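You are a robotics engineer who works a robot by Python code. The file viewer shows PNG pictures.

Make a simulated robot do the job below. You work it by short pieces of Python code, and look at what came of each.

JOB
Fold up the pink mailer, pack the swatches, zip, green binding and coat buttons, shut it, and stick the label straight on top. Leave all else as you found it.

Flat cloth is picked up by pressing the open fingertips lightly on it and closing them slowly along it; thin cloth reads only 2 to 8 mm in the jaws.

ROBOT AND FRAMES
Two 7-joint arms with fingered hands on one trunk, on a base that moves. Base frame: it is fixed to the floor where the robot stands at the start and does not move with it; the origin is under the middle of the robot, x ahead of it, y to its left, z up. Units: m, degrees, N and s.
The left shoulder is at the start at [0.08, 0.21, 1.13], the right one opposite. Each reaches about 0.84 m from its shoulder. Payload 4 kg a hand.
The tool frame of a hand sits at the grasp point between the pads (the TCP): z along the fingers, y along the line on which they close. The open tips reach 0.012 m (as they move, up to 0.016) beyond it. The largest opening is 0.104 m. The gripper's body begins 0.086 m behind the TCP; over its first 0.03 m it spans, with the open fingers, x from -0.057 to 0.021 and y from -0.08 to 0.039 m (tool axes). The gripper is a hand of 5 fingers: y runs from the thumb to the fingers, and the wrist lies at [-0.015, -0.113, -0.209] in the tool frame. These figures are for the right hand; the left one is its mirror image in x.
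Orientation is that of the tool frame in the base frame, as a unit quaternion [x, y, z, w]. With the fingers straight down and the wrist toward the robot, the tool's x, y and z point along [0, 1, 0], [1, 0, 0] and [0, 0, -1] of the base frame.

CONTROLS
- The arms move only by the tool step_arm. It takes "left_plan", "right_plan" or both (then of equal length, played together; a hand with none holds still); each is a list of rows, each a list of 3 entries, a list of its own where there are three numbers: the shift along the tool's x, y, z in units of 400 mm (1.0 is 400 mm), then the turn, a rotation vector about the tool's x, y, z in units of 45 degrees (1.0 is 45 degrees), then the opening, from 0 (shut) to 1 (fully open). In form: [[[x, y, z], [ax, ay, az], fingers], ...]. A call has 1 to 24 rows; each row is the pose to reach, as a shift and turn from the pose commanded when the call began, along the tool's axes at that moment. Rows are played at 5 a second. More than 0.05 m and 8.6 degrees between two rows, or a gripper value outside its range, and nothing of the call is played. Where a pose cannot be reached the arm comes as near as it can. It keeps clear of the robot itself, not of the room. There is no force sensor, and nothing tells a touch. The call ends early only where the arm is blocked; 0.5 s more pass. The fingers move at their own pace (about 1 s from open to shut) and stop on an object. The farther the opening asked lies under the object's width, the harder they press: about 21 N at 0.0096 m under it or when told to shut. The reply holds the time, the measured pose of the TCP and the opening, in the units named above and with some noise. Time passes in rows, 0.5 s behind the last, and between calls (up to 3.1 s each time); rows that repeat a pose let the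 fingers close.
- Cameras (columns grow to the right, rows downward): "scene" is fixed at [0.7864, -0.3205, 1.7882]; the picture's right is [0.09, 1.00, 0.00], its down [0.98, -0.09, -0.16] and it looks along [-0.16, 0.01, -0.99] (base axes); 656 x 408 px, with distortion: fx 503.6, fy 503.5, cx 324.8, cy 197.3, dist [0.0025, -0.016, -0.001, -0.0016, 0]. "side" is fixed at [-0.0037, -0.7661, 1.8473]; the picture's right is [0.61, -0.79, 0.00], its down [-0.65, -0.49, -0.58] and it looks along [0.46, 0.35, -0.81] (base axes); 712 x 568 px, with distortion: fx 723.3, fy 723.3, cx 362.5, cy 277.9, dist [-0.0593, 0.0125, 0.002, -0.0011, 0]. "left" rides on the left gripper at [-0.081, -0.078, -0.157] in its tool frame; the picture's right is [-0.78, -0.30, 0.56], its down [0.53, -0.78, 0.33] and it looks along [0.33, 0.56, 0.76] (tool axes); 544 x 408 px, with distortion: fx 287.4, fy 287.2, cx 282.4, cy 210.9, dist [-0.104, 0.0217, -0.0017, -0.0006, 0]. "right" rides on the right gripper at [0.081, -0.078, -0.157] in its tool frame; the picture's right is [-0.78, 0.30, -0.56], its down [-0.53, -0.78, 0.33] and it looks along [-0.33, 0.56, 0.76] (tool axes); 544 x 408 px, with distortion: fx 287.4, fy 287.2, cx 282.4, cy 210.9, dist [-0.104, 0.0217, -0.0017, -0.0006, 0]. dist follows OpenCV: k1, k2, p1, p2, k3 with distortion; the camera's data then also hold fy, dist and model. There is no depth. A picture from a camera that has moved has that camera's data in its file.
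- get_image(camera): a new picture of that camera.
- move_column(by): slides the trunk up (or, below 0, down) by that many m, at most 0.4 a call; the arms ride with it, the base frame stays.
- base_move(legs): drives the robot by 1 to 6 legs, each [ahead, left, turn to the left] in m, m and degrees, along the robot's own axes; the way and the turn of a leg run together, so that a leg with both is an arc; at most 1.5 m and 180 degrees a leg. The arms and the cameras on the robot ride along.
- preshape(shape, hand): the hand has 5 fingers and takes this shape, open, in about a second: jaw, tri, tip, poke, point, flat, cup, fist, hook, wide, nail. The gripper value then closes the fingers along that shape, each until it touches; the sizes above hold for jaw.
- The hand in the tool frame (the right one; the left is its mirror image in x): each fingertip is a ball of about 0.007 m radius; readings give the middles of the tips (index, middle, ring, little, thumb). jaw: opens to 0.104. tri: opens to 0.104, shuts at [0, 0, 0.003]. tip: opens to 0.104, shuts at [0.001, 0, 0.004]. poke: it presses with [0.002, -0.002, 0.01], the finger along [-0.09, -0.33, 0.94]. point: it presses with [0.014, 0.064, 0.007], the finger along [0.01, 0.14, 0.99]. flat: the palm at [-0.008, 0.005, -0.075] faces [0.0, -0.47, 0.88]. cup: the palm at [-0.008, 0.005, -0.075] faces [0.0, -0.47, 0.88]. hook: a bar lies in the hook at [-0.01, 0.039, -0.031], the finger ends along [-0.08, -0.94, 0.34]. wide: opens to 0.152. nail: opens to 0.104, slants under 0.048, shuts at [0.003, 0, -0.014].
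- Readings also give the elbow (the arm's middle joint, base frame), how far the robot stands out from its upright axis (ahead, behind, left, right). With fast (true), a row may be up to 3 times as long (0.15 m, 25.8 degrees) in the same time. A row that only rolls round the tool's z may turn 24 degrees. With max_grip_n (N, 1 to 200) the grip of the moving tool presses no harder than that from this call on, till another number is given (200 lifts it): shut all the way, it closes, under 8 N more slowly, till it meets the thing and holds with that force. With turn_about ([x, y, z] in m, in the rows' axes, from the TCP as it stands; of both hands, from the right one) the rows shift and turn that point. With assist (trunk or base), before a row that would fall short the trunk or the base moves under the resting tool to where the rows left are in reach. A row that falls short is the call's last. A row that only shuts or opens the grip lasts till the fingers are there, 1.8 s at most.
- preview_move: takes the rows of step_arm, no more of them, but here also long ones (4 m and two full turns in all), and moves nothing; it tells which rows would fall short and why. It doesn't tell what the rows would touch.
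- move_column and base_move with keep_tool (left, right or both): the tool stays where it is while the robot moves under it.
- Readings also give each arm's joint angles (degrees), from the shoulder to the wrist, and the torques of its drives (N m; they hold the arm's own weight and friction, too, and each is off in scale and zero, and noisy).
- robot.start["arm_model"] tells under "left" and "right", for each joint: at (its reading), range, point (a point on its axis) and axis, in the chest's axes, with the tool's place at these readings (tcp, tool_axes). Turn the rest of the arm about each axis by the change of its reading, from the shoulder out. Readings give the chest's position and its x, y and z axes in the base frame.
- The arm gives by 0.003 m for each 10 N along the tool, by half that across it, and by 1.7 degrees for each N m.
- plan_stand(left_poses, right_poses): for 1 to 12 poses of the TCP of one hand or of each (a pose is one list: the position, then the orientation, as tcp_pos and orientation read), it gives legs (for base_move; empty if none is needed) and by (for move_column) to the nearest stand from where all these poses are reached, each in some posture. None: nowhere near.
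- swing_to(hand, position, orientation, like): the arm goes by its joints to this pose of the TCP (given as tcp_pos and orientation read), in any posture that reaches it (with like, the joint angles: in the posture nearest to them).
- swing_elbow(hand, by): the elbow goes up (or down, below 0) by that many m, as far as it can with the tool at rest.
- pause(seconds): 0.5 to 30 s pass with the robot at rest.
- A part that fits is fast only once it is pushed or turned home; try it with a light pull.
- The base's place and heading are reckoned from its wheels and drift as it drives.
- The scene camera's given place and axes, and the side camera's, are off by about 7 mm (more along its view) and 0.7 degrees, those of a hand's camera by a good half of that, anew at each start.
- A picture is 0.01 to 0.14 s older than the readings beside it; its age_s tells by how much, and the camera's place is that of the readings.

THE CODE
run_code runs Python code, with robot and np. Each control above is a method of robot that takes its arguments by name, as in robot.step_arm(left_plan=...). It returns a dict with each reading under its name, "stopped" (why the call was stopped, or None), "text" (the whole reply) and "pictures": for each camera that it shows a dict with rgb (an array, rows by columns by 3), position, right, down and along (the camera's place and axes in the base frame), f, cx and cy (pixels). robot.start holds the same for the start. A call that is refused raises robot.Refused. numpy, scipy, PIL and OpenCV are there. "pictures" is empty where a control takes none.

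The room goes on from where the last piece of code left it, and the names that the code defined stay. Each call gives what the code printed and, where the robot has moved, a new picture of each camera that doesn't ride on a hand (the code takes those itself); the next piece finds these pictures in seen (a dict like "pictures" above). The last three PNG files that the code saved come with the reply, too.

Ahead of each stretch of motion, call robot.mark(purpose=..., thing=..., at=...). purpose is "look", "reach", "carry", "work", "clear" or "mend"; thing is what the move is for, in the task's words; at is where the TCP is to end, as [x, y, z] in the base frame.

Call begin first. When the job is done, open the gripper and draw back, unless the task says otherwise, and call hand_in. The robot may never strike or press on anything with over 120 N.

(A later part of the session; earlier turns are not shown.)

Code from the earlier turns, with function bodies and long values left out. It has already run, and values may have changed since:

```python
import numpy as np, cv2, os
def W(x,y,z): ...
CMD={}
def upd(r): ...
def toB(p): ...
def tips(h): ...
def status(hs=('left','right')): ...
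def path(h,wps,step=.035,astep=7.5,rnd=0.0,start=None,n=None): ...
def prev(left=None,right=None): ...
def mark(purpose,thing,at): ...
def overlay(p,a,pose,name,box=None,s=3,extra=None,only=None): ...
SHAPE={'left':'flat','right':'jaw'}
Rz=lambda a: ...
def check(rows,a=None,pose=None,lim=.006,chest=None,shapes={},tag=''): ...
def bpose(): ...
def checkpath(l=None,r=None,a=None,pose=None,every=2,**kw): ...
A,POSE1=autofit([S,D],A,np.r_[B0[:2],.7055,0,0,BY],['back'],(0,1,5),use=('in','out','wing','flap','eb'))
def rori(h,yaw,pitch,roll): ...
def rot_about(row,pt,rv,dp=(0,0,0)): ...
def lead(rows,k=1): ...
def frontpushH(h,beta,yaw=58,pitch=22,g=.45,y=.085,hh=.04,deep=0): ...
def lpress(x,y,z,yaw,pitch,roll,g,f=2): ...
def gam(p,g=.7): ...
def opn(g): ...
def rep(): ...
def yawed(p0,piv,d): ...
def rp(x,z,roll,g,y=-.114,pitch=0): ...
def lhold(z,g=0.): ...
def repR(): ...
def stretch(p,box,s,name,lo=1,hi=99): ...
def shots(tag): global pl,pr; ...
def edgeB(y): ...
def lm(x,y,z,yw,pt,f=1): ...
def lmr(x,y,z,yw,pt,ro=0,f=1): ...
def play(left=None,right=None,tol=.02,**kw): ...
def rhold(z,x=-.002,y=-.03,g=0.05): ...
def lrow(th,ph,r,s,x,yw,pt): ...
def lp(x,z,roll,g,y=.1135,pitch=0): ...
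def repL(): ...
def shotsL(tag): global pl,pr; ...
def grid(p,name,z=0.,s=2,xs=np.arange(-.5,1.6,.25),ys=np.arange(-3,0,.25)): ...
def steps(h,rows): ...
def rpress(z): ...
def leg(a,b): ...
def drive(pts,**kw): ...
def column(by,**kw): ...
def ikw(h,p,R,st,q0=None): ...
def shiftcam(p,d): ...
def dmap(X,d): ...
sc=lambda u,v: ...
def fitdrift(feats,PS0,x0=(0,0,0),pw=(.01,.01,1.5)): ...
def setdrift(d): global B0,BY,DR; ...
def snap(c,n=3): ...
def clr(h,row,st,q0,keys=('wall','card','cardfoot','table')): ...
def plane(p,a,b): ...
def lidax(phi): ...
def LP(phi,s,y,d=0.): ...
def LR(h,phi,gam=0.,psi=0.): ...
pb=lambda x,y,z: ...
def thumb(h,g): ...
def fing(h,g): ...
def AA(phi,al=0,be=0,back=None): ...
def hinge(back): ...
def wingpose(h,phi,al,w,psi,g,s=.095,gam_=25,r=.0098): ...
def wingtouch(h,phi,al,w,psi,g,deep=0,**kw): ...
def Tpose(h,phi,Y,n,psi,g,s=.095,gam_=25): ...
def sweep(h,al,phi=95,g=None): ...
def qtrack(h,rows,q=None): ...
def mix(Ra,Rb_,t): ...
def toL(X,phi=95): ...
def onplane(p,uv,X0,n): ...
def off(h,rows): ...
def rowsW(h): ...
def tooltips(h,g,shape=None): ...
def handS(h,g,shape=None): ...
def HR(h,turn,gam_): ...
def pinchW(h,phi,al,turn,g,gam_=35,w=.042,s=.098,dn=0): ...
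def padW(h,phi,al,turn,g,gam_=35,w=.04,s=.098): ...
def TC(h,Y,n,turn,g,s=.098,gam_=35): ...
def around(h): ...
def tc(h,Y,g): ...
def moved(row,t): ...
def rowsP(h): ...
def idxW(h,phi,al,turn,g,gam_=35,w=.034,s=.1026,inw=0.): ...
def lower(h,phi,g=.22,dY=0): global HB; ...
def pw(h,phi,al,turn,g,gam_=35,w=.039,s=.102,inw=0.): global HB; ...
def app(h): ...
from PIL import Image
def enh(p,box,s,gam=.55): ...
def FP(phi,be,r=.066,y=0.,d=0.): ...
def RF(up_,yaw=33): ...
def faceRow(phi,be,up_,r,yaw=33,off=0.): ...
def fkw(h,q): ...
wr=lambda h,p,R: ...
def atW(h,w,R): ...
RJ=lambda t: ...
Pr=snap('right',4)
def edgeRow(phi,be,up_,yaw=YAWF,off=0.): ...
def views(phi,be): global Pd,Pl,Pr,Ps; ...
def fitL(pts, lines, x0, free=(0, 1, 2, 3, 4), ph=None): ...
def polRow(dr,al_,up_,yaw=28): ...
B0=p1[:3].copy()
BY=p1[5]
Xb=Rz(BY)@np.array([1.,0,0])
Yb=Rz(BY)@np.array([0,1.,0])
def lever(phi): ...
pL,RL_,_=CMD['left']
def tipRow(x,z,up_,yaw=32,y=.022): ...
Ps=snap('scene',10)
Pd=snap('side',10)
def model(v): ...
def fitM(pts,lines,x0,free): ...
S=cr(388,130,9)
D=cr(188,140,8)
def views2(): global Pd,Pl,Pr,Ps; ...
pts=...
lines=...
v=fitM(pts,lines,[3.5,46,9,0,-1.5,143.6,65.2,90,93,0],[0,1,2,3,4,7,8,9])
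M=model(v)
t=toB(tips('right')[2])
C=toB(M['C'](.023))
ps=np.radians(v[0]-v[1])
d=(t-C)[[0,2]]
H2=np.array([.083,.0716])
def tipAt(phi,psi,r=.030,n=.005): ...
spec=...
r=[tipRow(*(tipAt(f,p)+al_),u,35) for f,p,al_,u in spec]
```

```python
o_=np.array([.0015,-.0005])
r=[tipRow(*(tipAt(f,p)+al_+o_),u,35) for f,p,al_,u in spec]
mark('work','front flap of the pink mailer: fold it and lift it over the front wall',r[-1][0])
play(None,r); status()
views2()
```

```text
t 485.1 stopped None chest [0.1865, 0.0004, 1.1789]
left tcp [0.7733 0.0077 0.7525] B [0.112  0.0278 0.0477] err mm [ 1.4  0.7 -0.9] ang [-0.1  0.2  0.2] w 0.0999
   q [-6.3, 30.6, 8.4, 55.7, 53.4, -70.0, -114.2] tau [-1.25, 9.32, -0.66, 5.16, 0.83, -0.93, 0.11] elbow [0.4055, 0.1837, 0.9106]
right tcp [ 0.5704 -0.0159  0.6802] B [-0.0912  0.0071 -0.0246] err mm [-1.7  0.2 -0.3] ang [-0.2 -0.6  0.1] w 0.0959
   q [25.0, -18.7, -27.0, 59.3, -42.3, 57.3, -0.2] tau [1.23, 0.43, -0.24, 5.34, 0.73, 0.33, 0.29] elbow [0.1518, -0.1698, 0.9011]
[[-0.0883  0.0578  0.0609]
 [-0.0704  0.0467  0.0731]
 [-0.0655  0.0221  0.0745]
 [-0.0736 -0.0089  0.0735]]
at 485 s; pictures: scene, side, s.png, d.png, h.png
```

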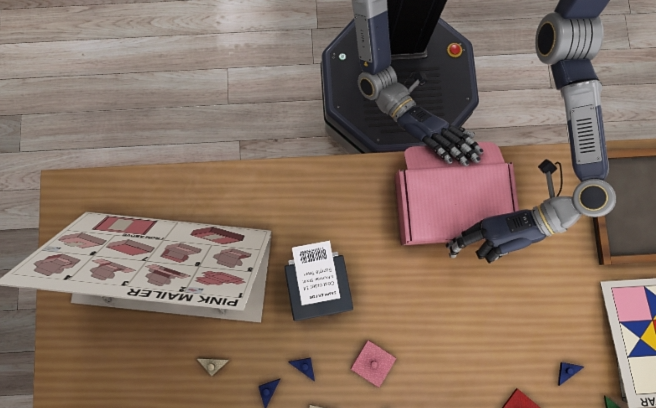

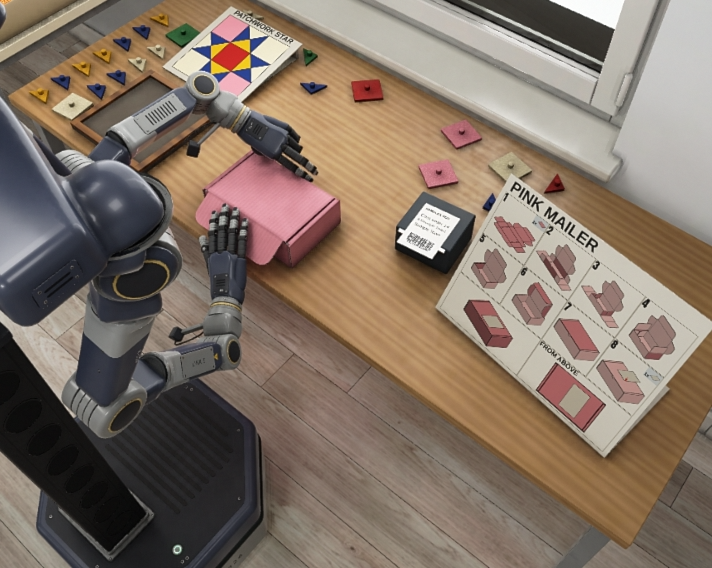

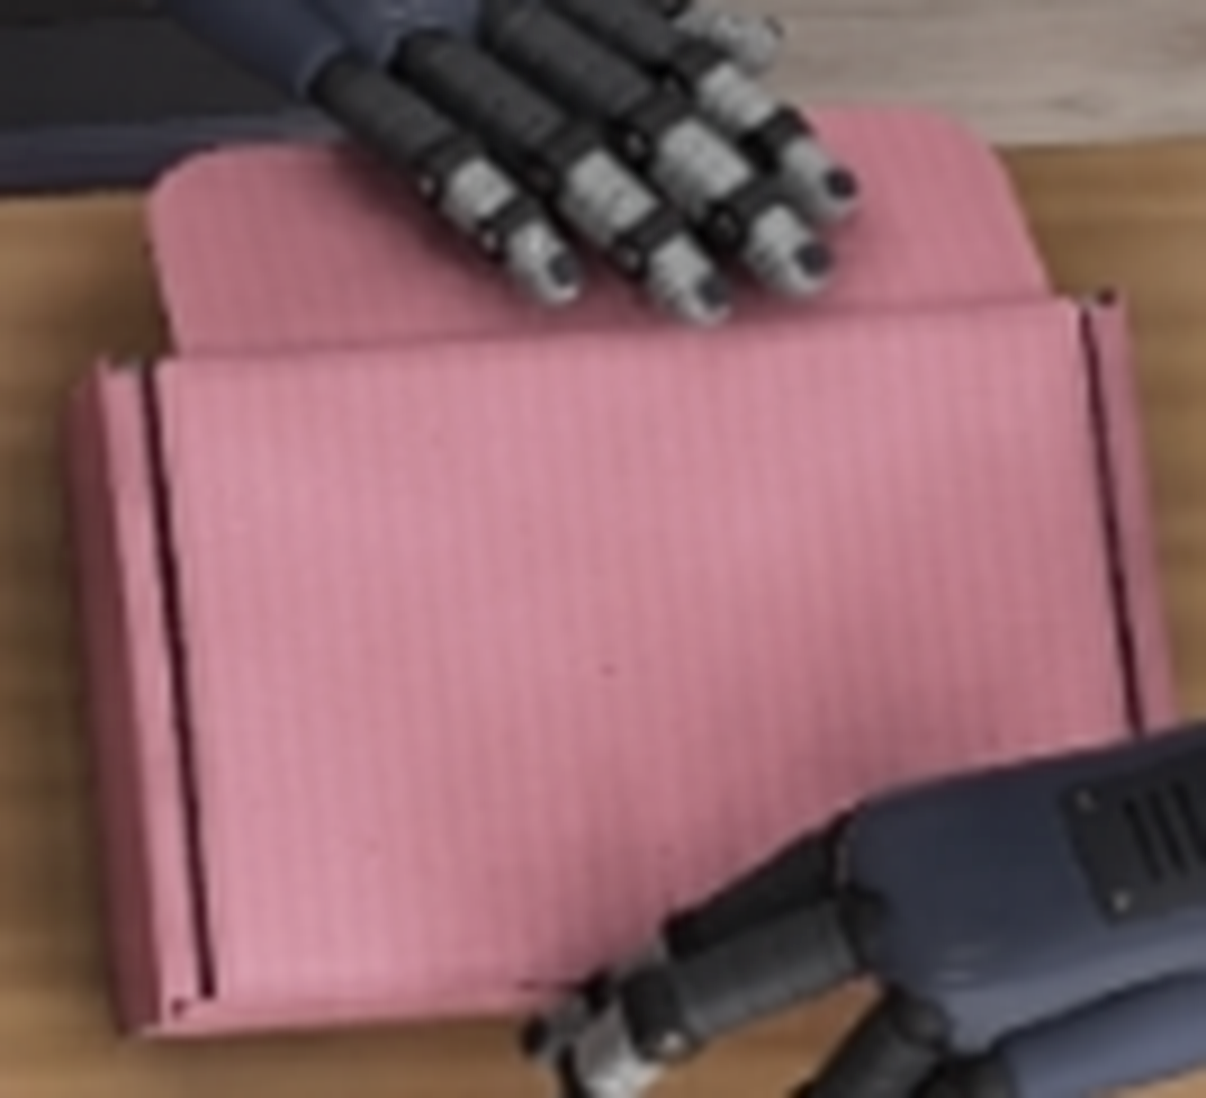

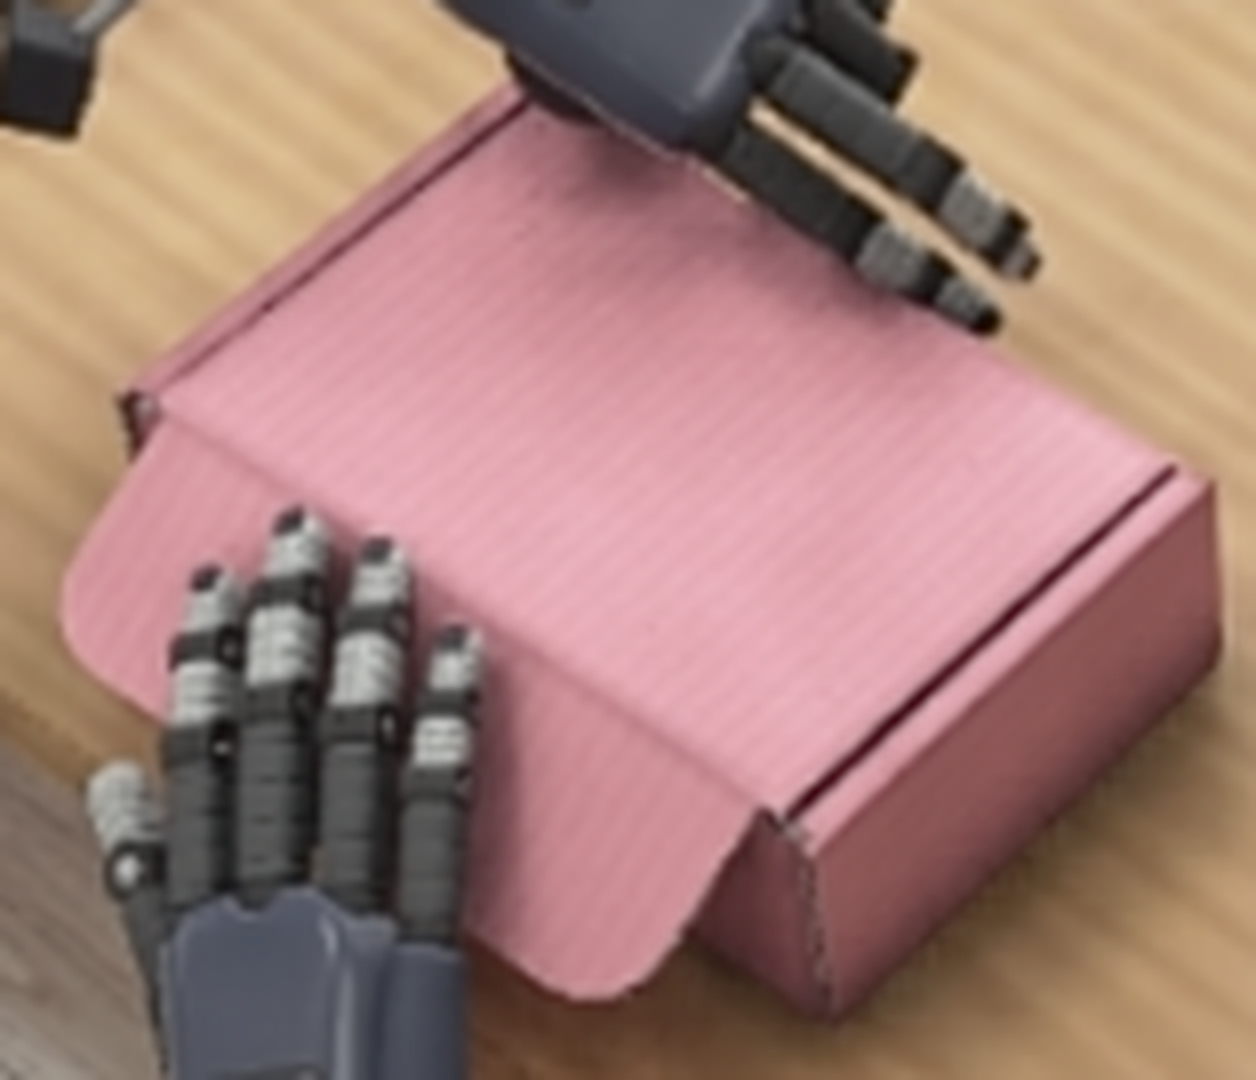

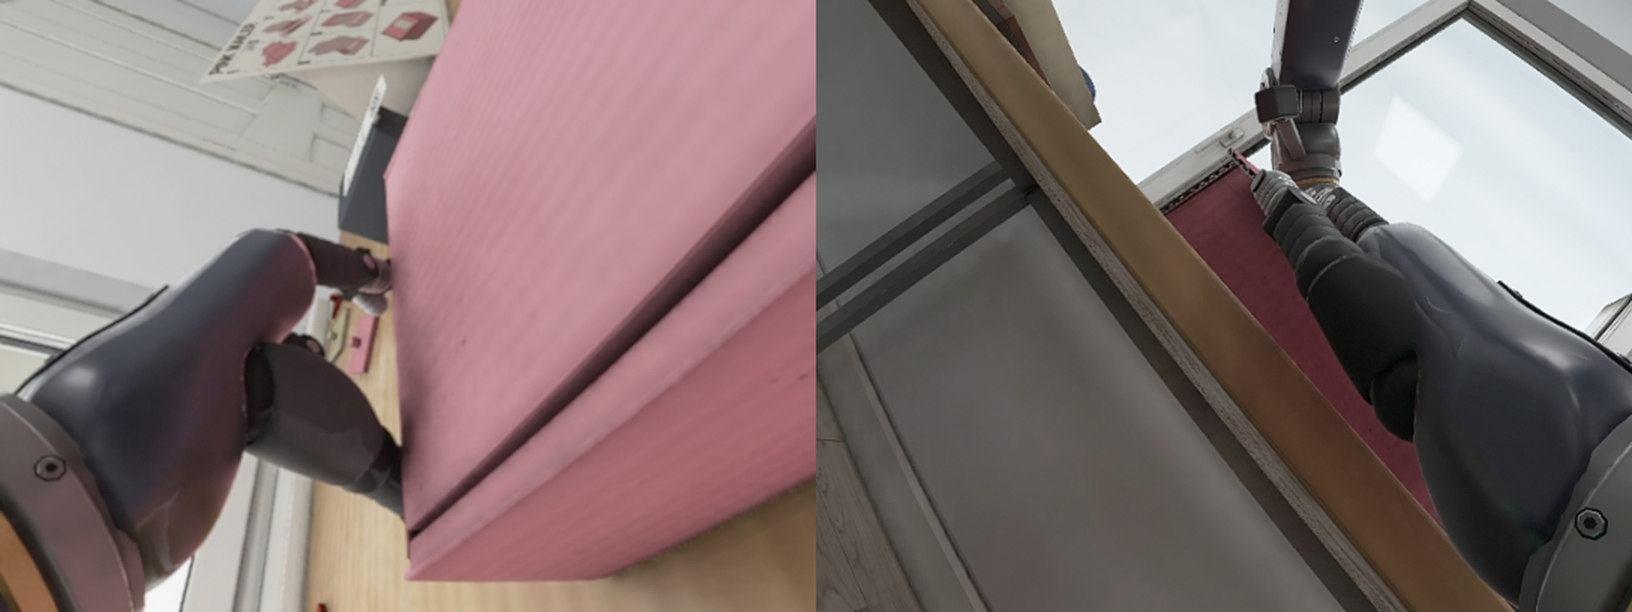

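```python
B0old,BYold=B0.copy(),BY
Rt=lambda p,yaw=0:rori('right',yaw,-p,0)
Pp=[W(-.055,.012,.245),Rt(8,12),1.]
rw=[tipRow(-.066,.10,33,34),tipRow(-.062,.135,26,32),tipRow(-.052,.175,14,28),tipRow(-.035,.215,-4,22),Pp]
r=path('right',rw,step=.025,astep=7.5,rnd=.6)
l=path('left',[[pL+.003*Xb,RL_,1.]],n=8)
print(len(r),steps('right',r))
for x,q in zip(r,qtrack('right',r)): print(toB(x[0]).round(3),q)
checkpath(l,r,None,None,every=3,lim=.02)
check({'right':r[-1],'left':l[-1]},AA(45,88,32),np.r_[B0+.006*Xb,0,0,-1.7],lim=.04)
prev(l,r)
```

```text
12 (np.float64(0.025), np.float64(7.3))
[-0.097  0.008 -0.001] [22, -24, -24, 70, -46, 50, 7]
[-0.102  0.01   0.023] [18, -29, -23, 81, -49, 41, 14]
[-0.107  0.012  0.047] [13, -32, -22, 90, -52, 30, 21]
[-0.112  0.015  0.071] [4, -33, -22, 100, -55, 16, 30]
[-0.116  0.018  0.096] [-14, -31, -18, 108, -47, -3, 33]
[-0.118  0.021  0.12 ] [-24, -27, -16, 116, -34, -22, 26]
[-0.12   0.024  0.144] [-25, -22, -17, 122, -26, -40, 22]
[-0.113  0.024  0.166] [-25, -12, -19, 125, -21, -59, 20]
[-0.098  0.021  0.186] [-24, 1, -18, 125, -15, -77, 19]
[-0.084  0.018  0.205] [-24, 14, -16, 121, -10, -94, 18]
[-0.069  0.015  0.225] [-25, 25, -14, 115, -6, -106, 18]
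[-0.055  0.012  0.245] [-41, 35, 8, 108, -14, -114, 8]
0 hands cam-middleTip 91
3 hands cam-middleTip 87
6 hands cam-indexTip 91
9 l/table:thumbTip+20 | hands forearm-thumbTip 88
11 l/table:thumbTip+20 | right IK [  -3.   42.  -40.  108.   14. -114.   35.] 0.0 0.0 | hands forearm-thumbTip 99
 right IK [  -3.   42.  -40.  108.   14. -114.   35.] 0.0 0.0 | l/table:thumbTip+20,thumb+33 | l/base:thumbTip+19,thumb+32 | l/back:thumb-4,index-3,indexTip-3,thumbTip+0 | l/lid:thumb-3,index-2,indexTip+6,middle+15 | l/flap:cam+37 | l/ebL:thumb+14,thumbTip+19 | l/wingL:thumb+6,cam+28,thumbTip+40 | l/outL:thumb+18,thumbTip+23 | l/ribL:thumb+14 | l/inL:thumb+13,thumbTip+19 | hands thumbTip-forearm 99
left every row is in reach
left fingertips at the last pose, as now bent (base frame): [[0.751, -0.053, 0.764], [0.769, -0.05, 0.761], [0.786, 0.03, 0.797], [0.797, 0.034, 0.803], [0.756, 0.063, 0.73]]
right every row is in reach
right fingertips at the last pose, as now bent (base frame): [[0.7, 0.022, 0.961], [0.713, 0.002, 0.954], [0.709, -0.022, 0.958], [0.697, -0.046, 0.976], [0.659, 0.043, 0.988]]
at 485 s; pictures: scene, side
```

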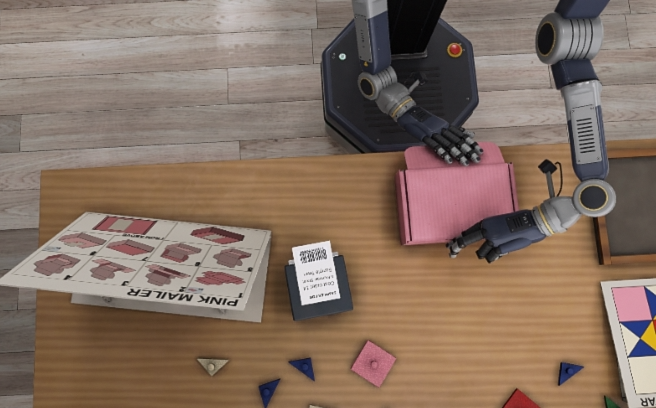

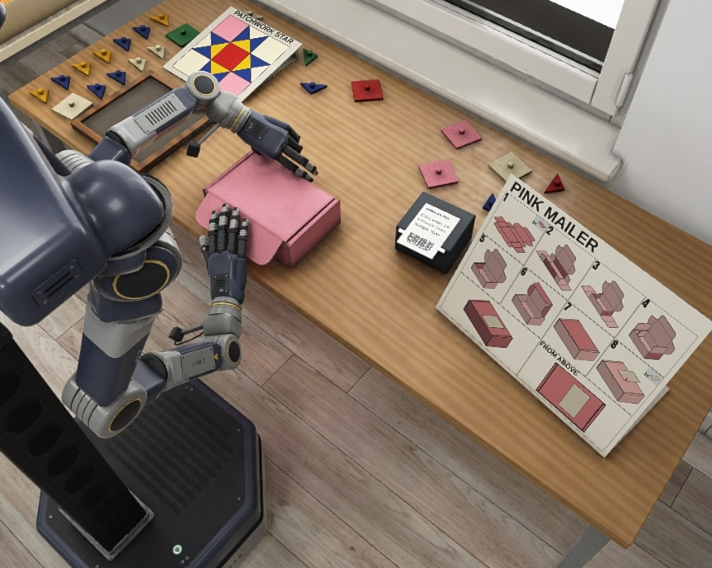

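```python
mark('mend','lid of the pink mailer: let it rise again after the pads slid on the flap',r[6][0])
play(None,r[:7]); status()
views2()
```

```text
t 487.2 stopped None chest [0.1866, 0.0003, 1.1789]
left tcp [0.7709 0.0084 0.7514] B [0.1096 0.0285 0.0466] err mm [-1.   1.4 -2. ] ang [-0.   0.4 -0. ] w 0.0995
   q [-6.3, 30.3, 8.4, 55.9, 53.4, -70.2, -114.3] tau [-0.42, 10.82, -0.1, 5.93, 0.93, -0.13, 0.05] elbow [0.4037, 0.1815, 0.9109]
right tcp [0.5432 0.0029 0.8483] B [-0.1181  0.0263  0.1435] err mm [ 1.8  2.4 -0.6] ang [0.1 0.  0.2] w 0.0
   q [-40.0, -20.8, -7.0, 122.0, -29.3, -42.0, 30.0] tau [0.68, 0.94, -0.48, 6.31, -0.27, 0.99, 0.11] elbow [0.1555, -0.2908, 0.9076]
[[-0.054   0.0664  0.2085]
 [-0.0348  0.0491  0.2084]
 [-0.0351  0.0252  0.2043]
 [-0.0491 -0.0047  0.2103]]
at 487 s; pictures: scene, side, s.png, d.png, h.png
```

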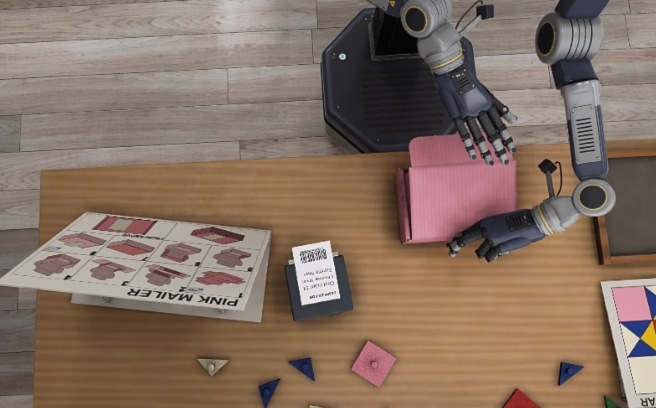

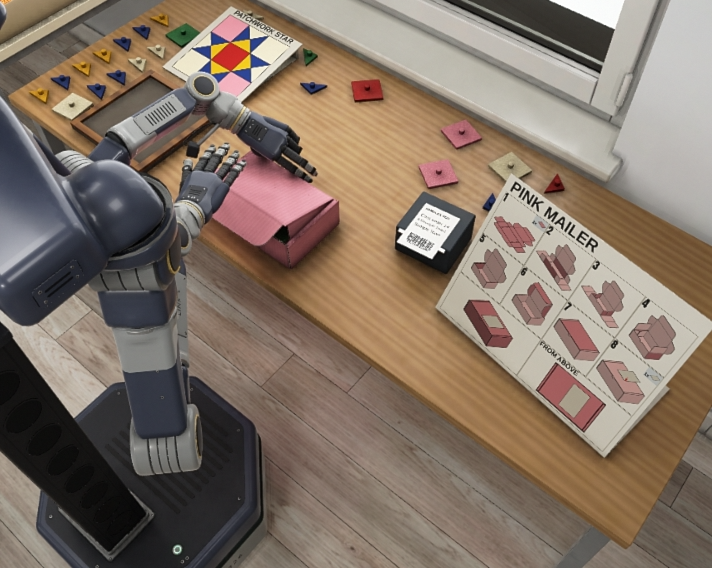

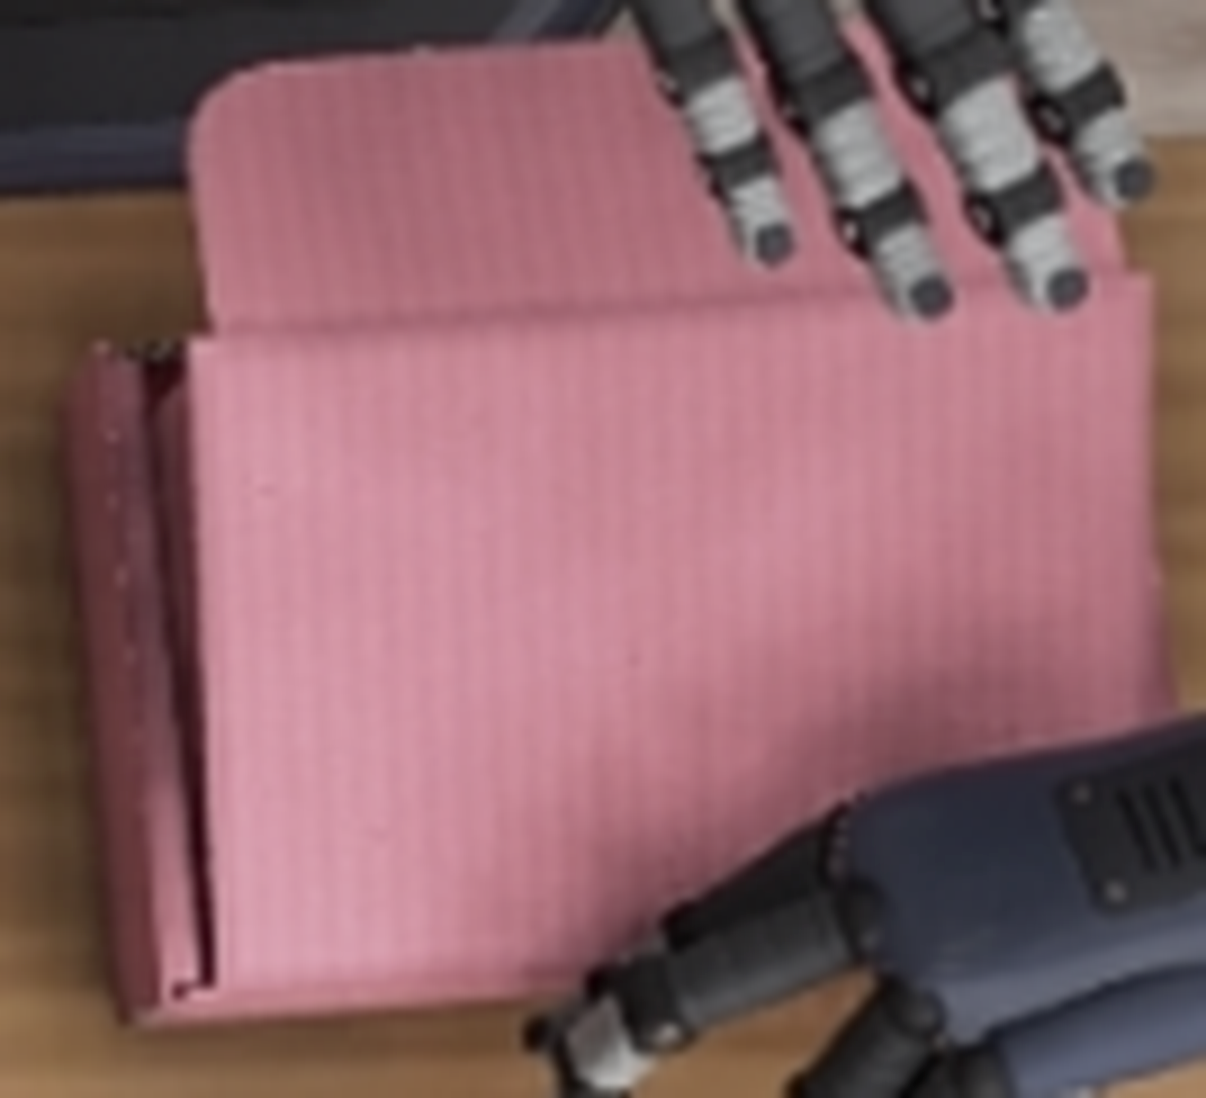

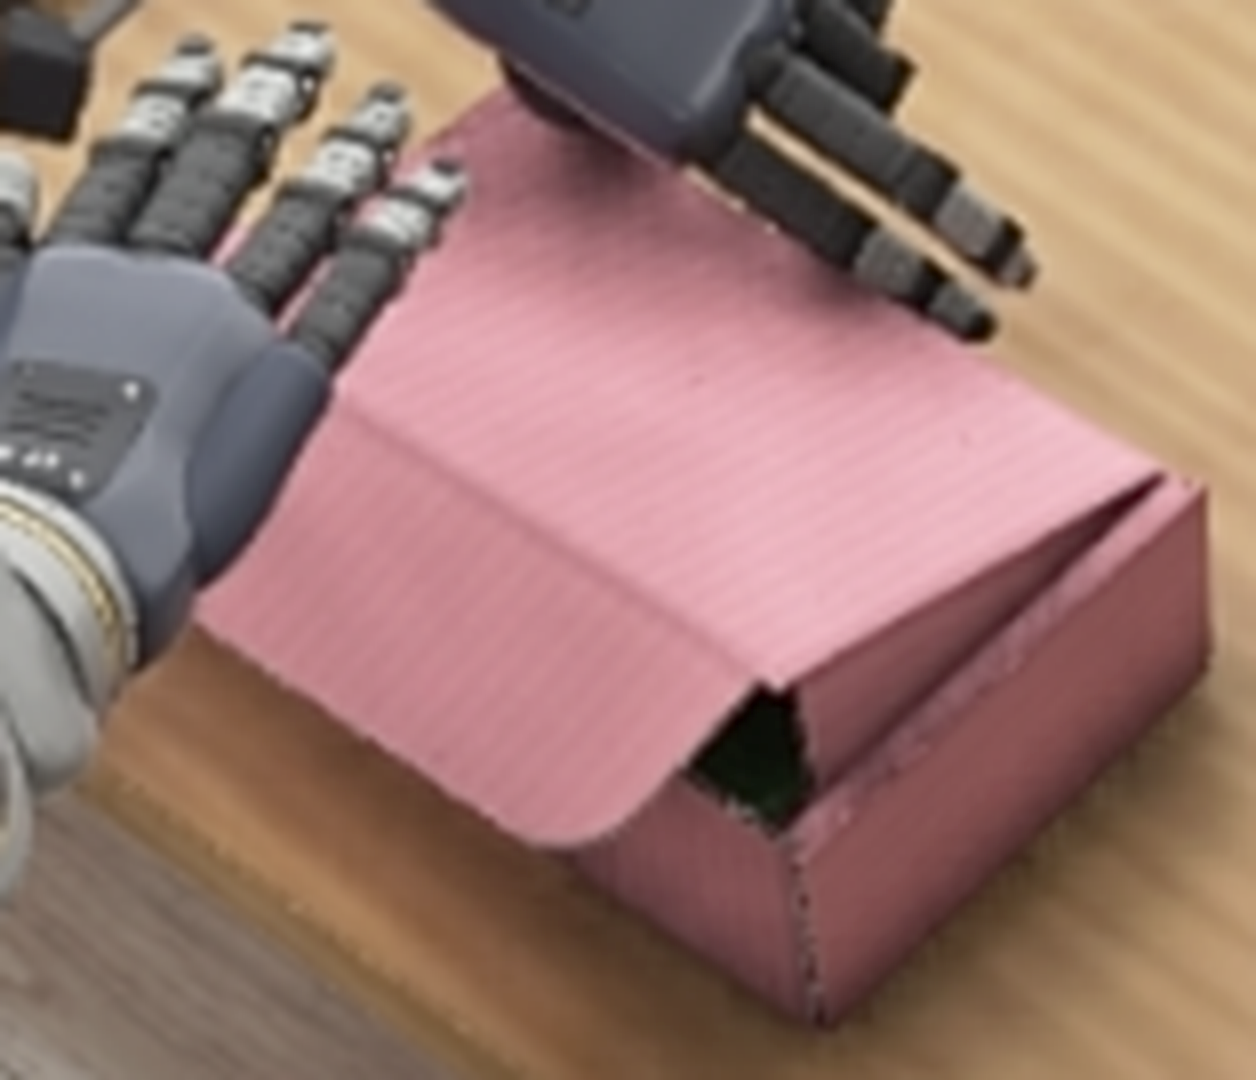

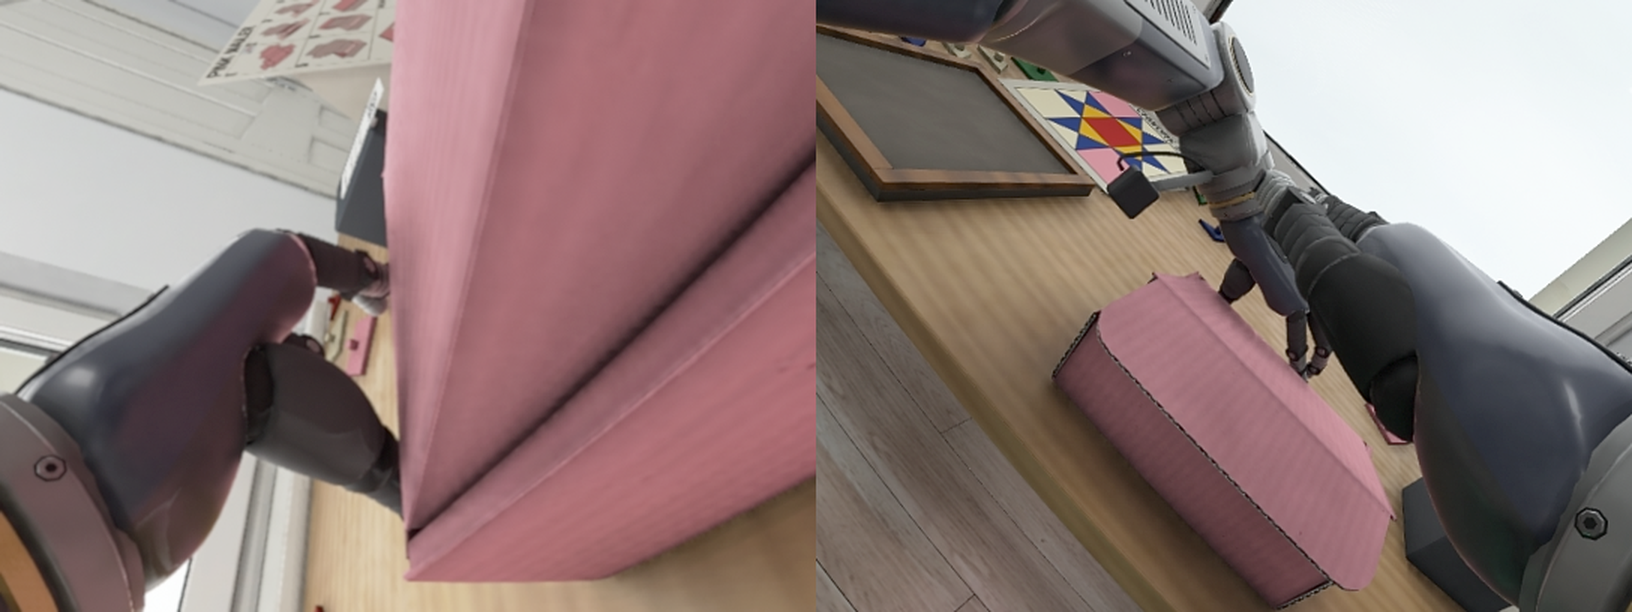

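```python
Hc=lambda u,v_:((u-816+.5)/1.5-.5,(v_+.5)/1.5-.5)
pts=[(Ps,S(188,337),'C',-.104),(Ps,S(1152,272),'C',.104),(Ps,S(216,988),'H',-.104),(Ps,S(105,350),'F',-.1133),(Ps,S(120,1024),'bb',-.119),
(Pd,D(785,690),'C',-.104),(Pd,D(1163,472),'H',-.104),(Pd,D(825,1026),'bf',-.117),(Pd,D(1212,660),'bb',-.117),(Pd,D(790,838),'F',-.1133),
(Pr,Hc(1155,274),'C',.104),(Pr,Hc(1396,518),'C',-.104),(Pr,Hc(1053,377),'bf',.117),(Pr,Hc(1097,312),'F',.1133)]
lines=[(Ps,S(300,328),'C'),(Ps,S(600,308),'C'),(Ps,S(320,59),'E'),(Ps,S(600,42),'E'),(Pd,D(400,445),'C'),(Pd,D(700,637),'C'),(Pd,D(220,640),'E'),(Pd,D(500,826),'E'),
(Pr,Hc(1150,403),'E'),(Pr,Hc(1200,458),'E'),(Pr,Hc(1250,511),'E')]
v=fitM(pts,lines,[18,35,8,0,-2.5,143.6,65.2,89,93,0],[0,1,2,3,4,7,8])
M=model(v); Wp={k:M[k](0.) for k in 'HCEF'}
B0=B0+Xb*v[2]/1000+Yb*v[3]/1000; BY=BY+v[4]; Xb=Rz(BY)@np.array([1.,0,0]); Yb=Rz(BY)@np.array([0,1.,0]); print(B0,BY)
for k in 'HCEF': print(k,toB(Wp[k]).round(4))
A['back']=v[8]; A['front']=v[7]; HB=hinge(v[8])
print(np.array([toB(t) for t in tips('left')]).round(4))
overlay(Pr,AA(v[0],88,v[1]),bpose(),'r.png',(120,130,440,408),4,only=['lid','flap','rib','front'])
```

```text
{'phi': 18.6, 'beta': 33.9, 'dx': 9.6, 'dy': -0.9, 'dyaw': -2.7, 'L': 143.6, 'Lf': 65.2, 'front': 90.3, 'back': 95.4, 'pitch': 0.0} res [ 0.8  0.  -0.8 -0.4  0.7 -0.8  1.2 -0.2 -1.   1.2 -1.7 -1.2 -0.9 -0.6  0.1  1.4  0.8  0.5  0.3  2.2  0.1  0.  -0.9  0.2 -0.6 -0.6  1.2  4.4 -0.2 -0.  -0.7
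 -0.4 -0.3 -0.2  0.8  1.   0.9 -0.4 -1.3]
[ 0.6713 -0.0224  0.7048] -1.9172927222897047
H [0.0698 0.     0.072 ]
C [-0.0667 -0.      0.1179]
E [-0.13   -0.      0.1007]
F [-0.0757 -0.      0.069 ]
[[ 0.086  -0.0251  0.0558]
 [ 0.1031 -0.0231  0.0621]
 [ 0.0969  0.0565  0.1029]
 [ 0.1035  0.061   0.1143]
 [ 0.1028  0.0948  0.0313]]
at 487 s; pictures: r.png
```

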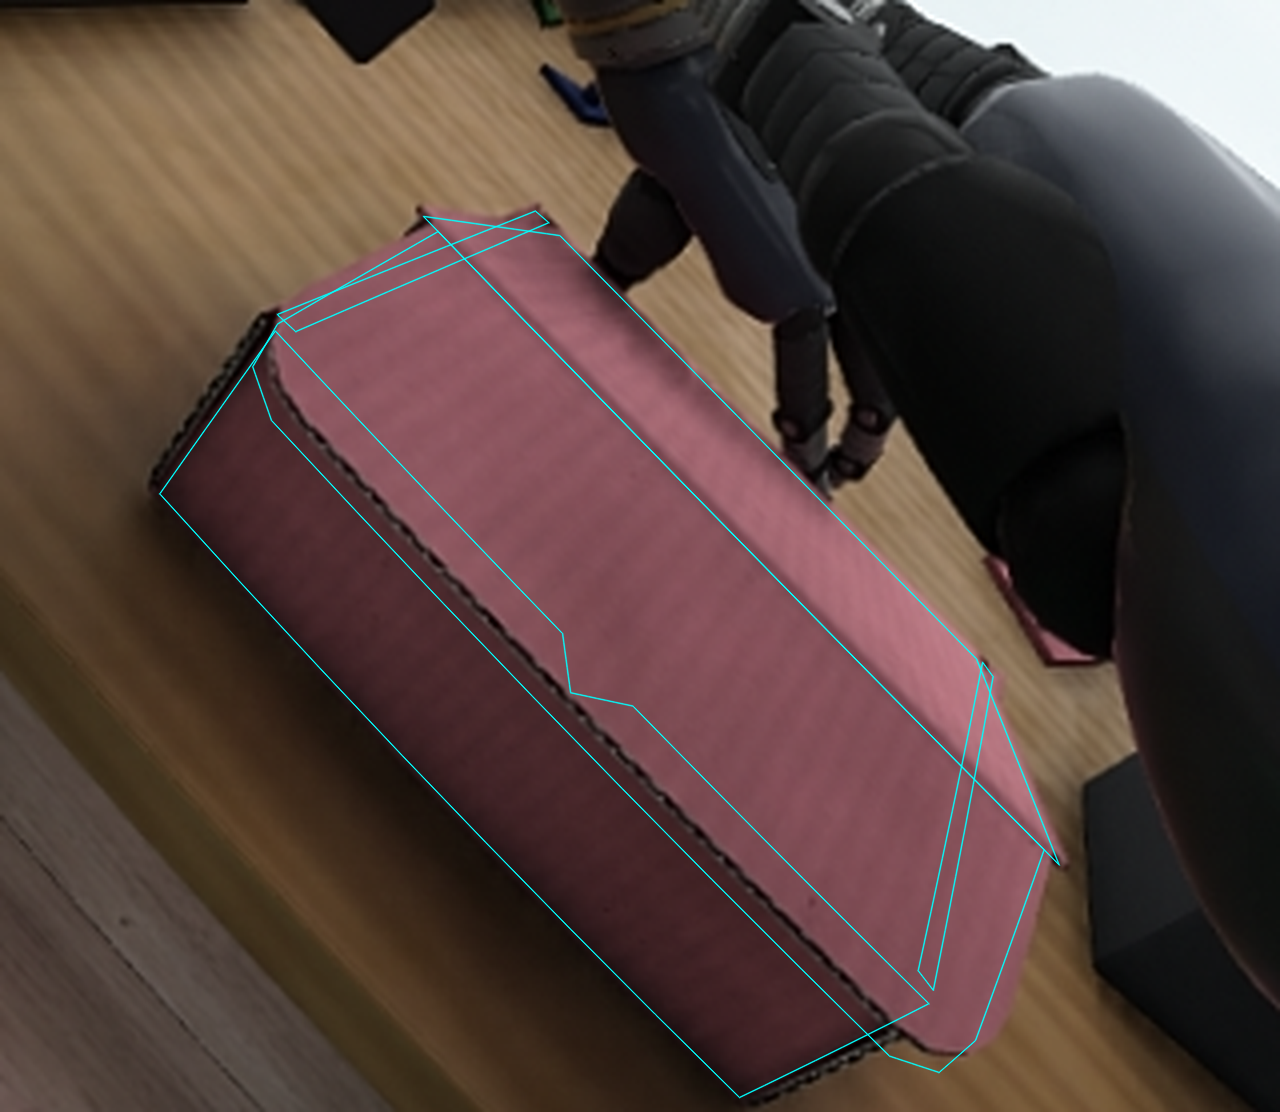

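```python
check({'right':CMD['right']},AA(18.6,88,34),bpose(),shapes={'right':'jaw'},lim=.04)
mark('reach','front flap of the pink mailer: thumb to its edge',CMD['right'][0])
r_=robot.preshape(shape='jaw',hand='right'); upd(r_); SHAPE['right']='jaw'; CMD['right'][2]=1.
TP=np.array([0,-.06,.002]); YT=.012
def thRow(x,z,pitch,yaw=18,g=1.,y=None):
    R=rori('right',yaw,pitch,0); tp=tooltips('right',g,'jaw')[4]; return [W(x,YT if y is None else y,z)-R@tp,R,g]
def Ept(phi,be,hx=None,r=.0652):
    f,p=np.radians(phi),np.radians(phi-be); return np.array([HB[0] if hx is None else hx,.0705])+.1436*np.array([-np.cos(f),np.sin(f)])+r*np.array([-np.cos(p),np.sin(p)])
def onEdge(phi,be,pitch,hx=None,ov=.005,gap=0.,yaw=18):
    p=np.radians(pitch); E=Ept(phi,be,hx); c=E-(.0085+gap)*np.array([np.cos(p),np.sin(p)])+ov*np.array([np.sin(p),-np.cos(p)]); return thRow(c[0],c[1],pitch,yaw)
Lst=[W(.0865,.034,.044),rori('left',88,17,-3),1.]
for f,b,pt,hx in [(18.6,34,16,.0698),(26,55,17,.072),(33,75,17,.074),(38,95,16,.076),(42,112,15,.076)]:
    x=onEdge(f,b,pt,hx); print(f,b,Ept(f,b,hx).round(4),qtrack('right',[x]),end=' '); check({'right':x,'left':Lst},AA(f,88,b,back=90+np.degrees(np.arcsin((.076-hx)/.071))),bpose(),lim=.02)
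```

```text
18.6 34 [-0.1292  0.099 ] [[-38, -4, -6, 110, -24, -59, 29]]  r/lid:indexTip+8,middleTip+9,ringTip+15,index+15 | r/flap:thumb-1,thumbTip+1 | l/table:thumbTip+19 | l/base:thumbTip+18 | l/back:thumbTip-1,thumb-1,indexTip-1,index-0 | l/lid:index+1,thumb+2,indexTip+8,middle+19 | l/ebL:thumb+13,thumbTip+16 | l/wingL:thumb+7 | l/outL:thumb+14,thumbTip+19 | l/ribL:thumb+9 | l/inL:thumb+8,thumbTip+14 | hands cam-forearm 63
26 55 [-0.1141  0.1018] [[-37, -2, -5, 109, -23, -57, 27]]  r/lid:indexTip+4,middleTip+5,index+9,ringTip+11 | r/flap:thumb-1,thumbTip+1 | l/table:thumbTip+19 | l/base:thumbTip+18 | l/back:indexTip-3,thumb-3,index-2,thumbTip-2 | l/lid:index-1,thumb-0,indexTip+7,middle+17 | l/ebL:thumb+12,thumbTip+16 | l/wingL:thumb+6 | l/outL:thumb+14,thumbTip+19 | l/ribL:thumb+9 | l/inL:thumb+8,thumbTip+14 | hands cam-forearm 62
33 75 [-0.0949  0.1051] [[-36, 1, -3, 107, -20, -57, 24]]  r/lid:indexTip+3,middleTip+5,index+7,ringTip+11 | r/flap:thumb-1,thumbTip+0,index+19 | l/table:thumbTip+19 | l/base:thumbTip+18 | l/back:thumb-4,indexTip-4,index-4,thumbTip-3 | l/lid:index-3,thumb-2,indexTip+6,middle+15 | l/ebL:thumb+11,thumbTip+16 | l/wingL:thumb+4 | l/outL:thumb+14,thumbTip+19 | l/ribL:thumb+9 | l/inL:thumb+8,thumbTip+14 | hands ringTip-palm 47
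38 95 [-0.0727  0.1042] [[-34, 5, -2, 103, -17, -58, 21]]  r/front:thumbTip+19 | r/lid:indexTip+6,middleTip+8,index+9,ringTip+15 | r/flap:thumb-0,thumbTip-0 | l/table:thumbTip+19 | l/base:thumbTip+18 | l/back:thumb-6,index-6,indexTip-6,thumbTip-3 | l/lid:index-5,thumb-4,indexTip+5,middle+12 | l/ebL:thumb+11,thumbTip+16 | l/wingL:thumb+3 | l/outL:thumb+14,thumbTip+19 | l/ribL:thumb+9 | l/inL:thumb+8,thumbTip+14 | hands ringTip-palm 26
42 112 [-0.053   0.1053] [[-33, 9, -1, 100, -15, -58, 18]]  r/lid:indexTip+13,thumb+16,index+16,middleTip+16 | r/flap:thumb-1,thumbTip-0,palm+19 | l/table:thumbTip+19 | l/base:thumbTip+18 | l/back:thumb-6,index-6,indexTip-6,thumbTip-3 | l/lid:index-5,thumb-4,indexTip+5,middle+12 | l/ebL:thumb+11,thumbTip+16 | l/wingL:thumb+3 | l/outL:thumb+14,thumbTip+19 | l/ribL:thumb+9 | l/inL:thumb+8,thumbTip+14 | hands middleTip-palm 6
at 488 s; pictures: scene, side
```

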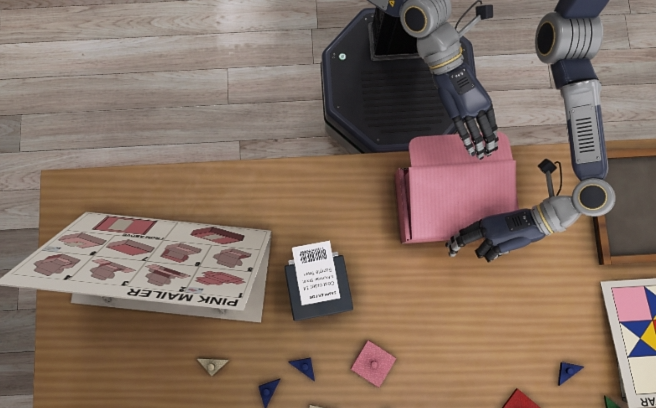

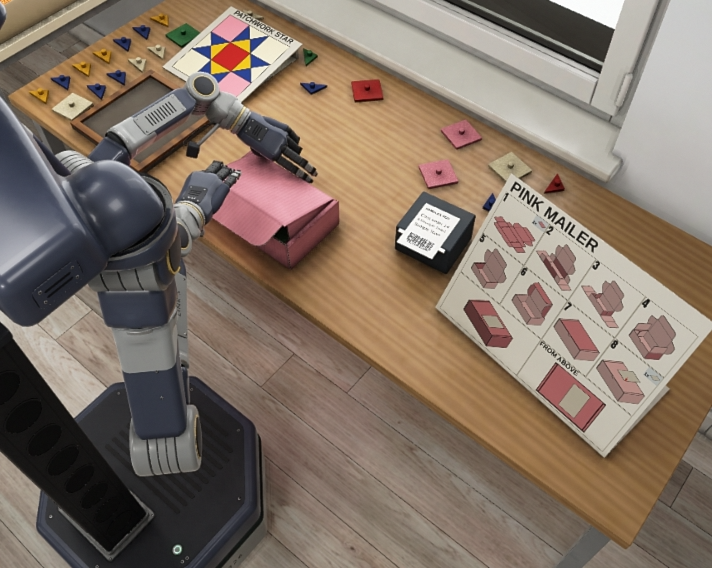

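```python
YT=.004; YW=27
Lst=[W(.088,.036,.044),rori('left',88,17,-3),1.]
for f,b,pt,hx in [(18.6,34,19,.0698),(26,55,20,.072),(33,75,20,.074),(38,95,20,.075),(42,112,19,.075)]:
    x=onEdge(f,b,pt,hx,yaw=YW); print(f,b,qtrack('right',[x]),end=' '); check({'right':x},AA(f,88,b,back=90+np.degrees(np.arcsin((.076-hx)/.071))),bpose(),lim=.02); check({'right':x,'left':Lst},None,None,lim=0)
pre=onEdge(18.6,34,19,.0698,gap=.008,yaw=YW)
r=path('right',[(pre[0]+np.array([-.012,0,.012]),mix(CMD['right'][1],pre[1],.7),1),pre],rnd=.5,n=6,astep=6)
pL2,RL2,_=CMD['left']; pv=W(.079,.03,.072)
l=[]
for t in np.linspace(0,1,7)[1:]:
    R=mix(RL2,Lst[1],t); c0=RL2.T@(pv-pL2); c1=Lst[1].T@(pv-Lst[0]); l.append([pv-R@(c0*(1-t)+c1*t),R,1.])
print(steps('right',r),steps('left',l)); checkpath(l,r,AA(18.6,88,34),bpose(),every=1,lim=.006)
print(toB(tooltips('right',1,'jaw')[4]@CMD['right'][1].T+CMD['right'][0]))
```

```text
18.6 34 [[-38, -8, -1, 112, -13, -50, 15]]  r/lid:indexTip+11,middleTip+13,index+18,ringTip+19 | r/flap:thumb-1,thumbTip+1
 hands ringTip-palm 84
26 55 [[-37, -6, -1, 111, -11, -49, 13]]  r/lid:indexTip+5,middleTip+7,index+10,ringTip+14 | r/flap:thumb-1,thumbTip+1,index+17
 hands ringTip-palm 70
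33 75 [[-34, -3, 0, 109, -8, -50, 9]]  r/lid:indexTip+3,middleTip+6,index+7,ringTip+14 | r/flap:thumb-1,thumbTip+0,index+15
 hands ringTip-palm 52
38 95 [[-32, 1, 0, 106, -5, -49, 6]]  r/front:thumbTip+19 | r/lid:indexTip+6,index+8,middleTip+10,ringTip+18 | r/flap:thumb-0,thumbTip-0,index+17
 hands ringTip-palm 32
42 112 [[-30, 5, 0, 102, -3, -51, 3]]  r/lid:indexTip+13,index+15,middleTip+17,palm+18 | r/flap:thumb-1,thumbTip-0,palm+19
 hands ringTip-palm 13
(np.float64(0.009), np.float64(1.4)) (np.float64(0.002), np.float64(5.0))
0 l/back:thumb-1,index-1,indexTip+6 | l/lid:thumb-1,index-1 | hands cam-indexTip 83
1 l/back:thumb-0,index+0,indexTip+5 | l/lid:thumb-0,index+0 | hands cam-indexTip 78
2 l/back:thumb+1,index+1,indexTip+4 | l/lid:thumb+1,index+1 | hands cam-indexTip 77
3 l/back:thumb+1,index+1,indexTip+3 | l/lid:thumb+2,index+2 | hands cam-indexTip 79
4 l/back:thumb+1,index+1,indexTip+2,thumbTip+4 | l/lid:thumb+3,index+3 | hands cam-indexTip 83
5 l/back:thumbTip+0,thumb+1,indexTip+1,index+2 | l/lid:index+3,thumb+4 | r/flap:thumb+5 | hands cam-indexTip 90
[-0.1781 -0.0041  0.1152]
at 488 s; pictures: none, as the robot has not moved
```

```python
mark('reach','front flap of the pink mailer: thumb to its edge',r[-1][0])
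play(l,r); status()
Ps=snap('scene',8); Pd=snap('side',8); Pr=snap('right',6)
overlay(Pr,AA(18.6,88,34),bpose(),'r.png',(150,170,450,408),4,only=['flap'],extra=tips('right'))
Image.fromarray(enh(Ps,(388,120,522,252),9,.9)).save('s.png')
Image.fromarray(enh(Pd,(188,140,345,275),8,.8)).save('d.png')
print(np.array([toB(t) for t in tips('right')]).round(4))
```

```text
t 489.9 stopped None chest [0.1868, 0.0001, 1.1782]
left tcp [0.7595 0.0109 0.7476] B [0.0871 0.0363 0.0428] err mm [-0.9  0.3 -1.2] ang [-0.2  0.2  0.4] w 0.102
   q [-2.6, 48.6, 7.2, 28.0, 49.2, -82.4, -97.5] tau [0.01, 14.9, 0.59, 5.79, 1.08, -0.25, 0.01] elbow [0.483, 0.1847, 0.9663]
right tcp [0.5781 0.0102 0.8146] B [-0.0942  0.0295  0.1098] err mm [-1.1  0.1 -0.5] ang [-0.2 -0.1  0. ] w 0.0977
   q [-39.5, -9.8, -1.5, 113.2, -15.3, -49.1, 17.4] tau [0.25, 3.13, -0.19, 6.46, -0.17, 0.85, 0.09] elbow [0.1992, -0.2559, 0.8858]
[[-0.0468  0.0602  0.1274]
 [-0.0382  0.0457  0.1253]
 [-0.032   0.0314  0.1289]
 [-0.0325  0.0128  0.1461]
 [-0.1428  0.0042  0.0898]]
at 504 s; pictures: scene, side, r.png, s.png, d.png
```

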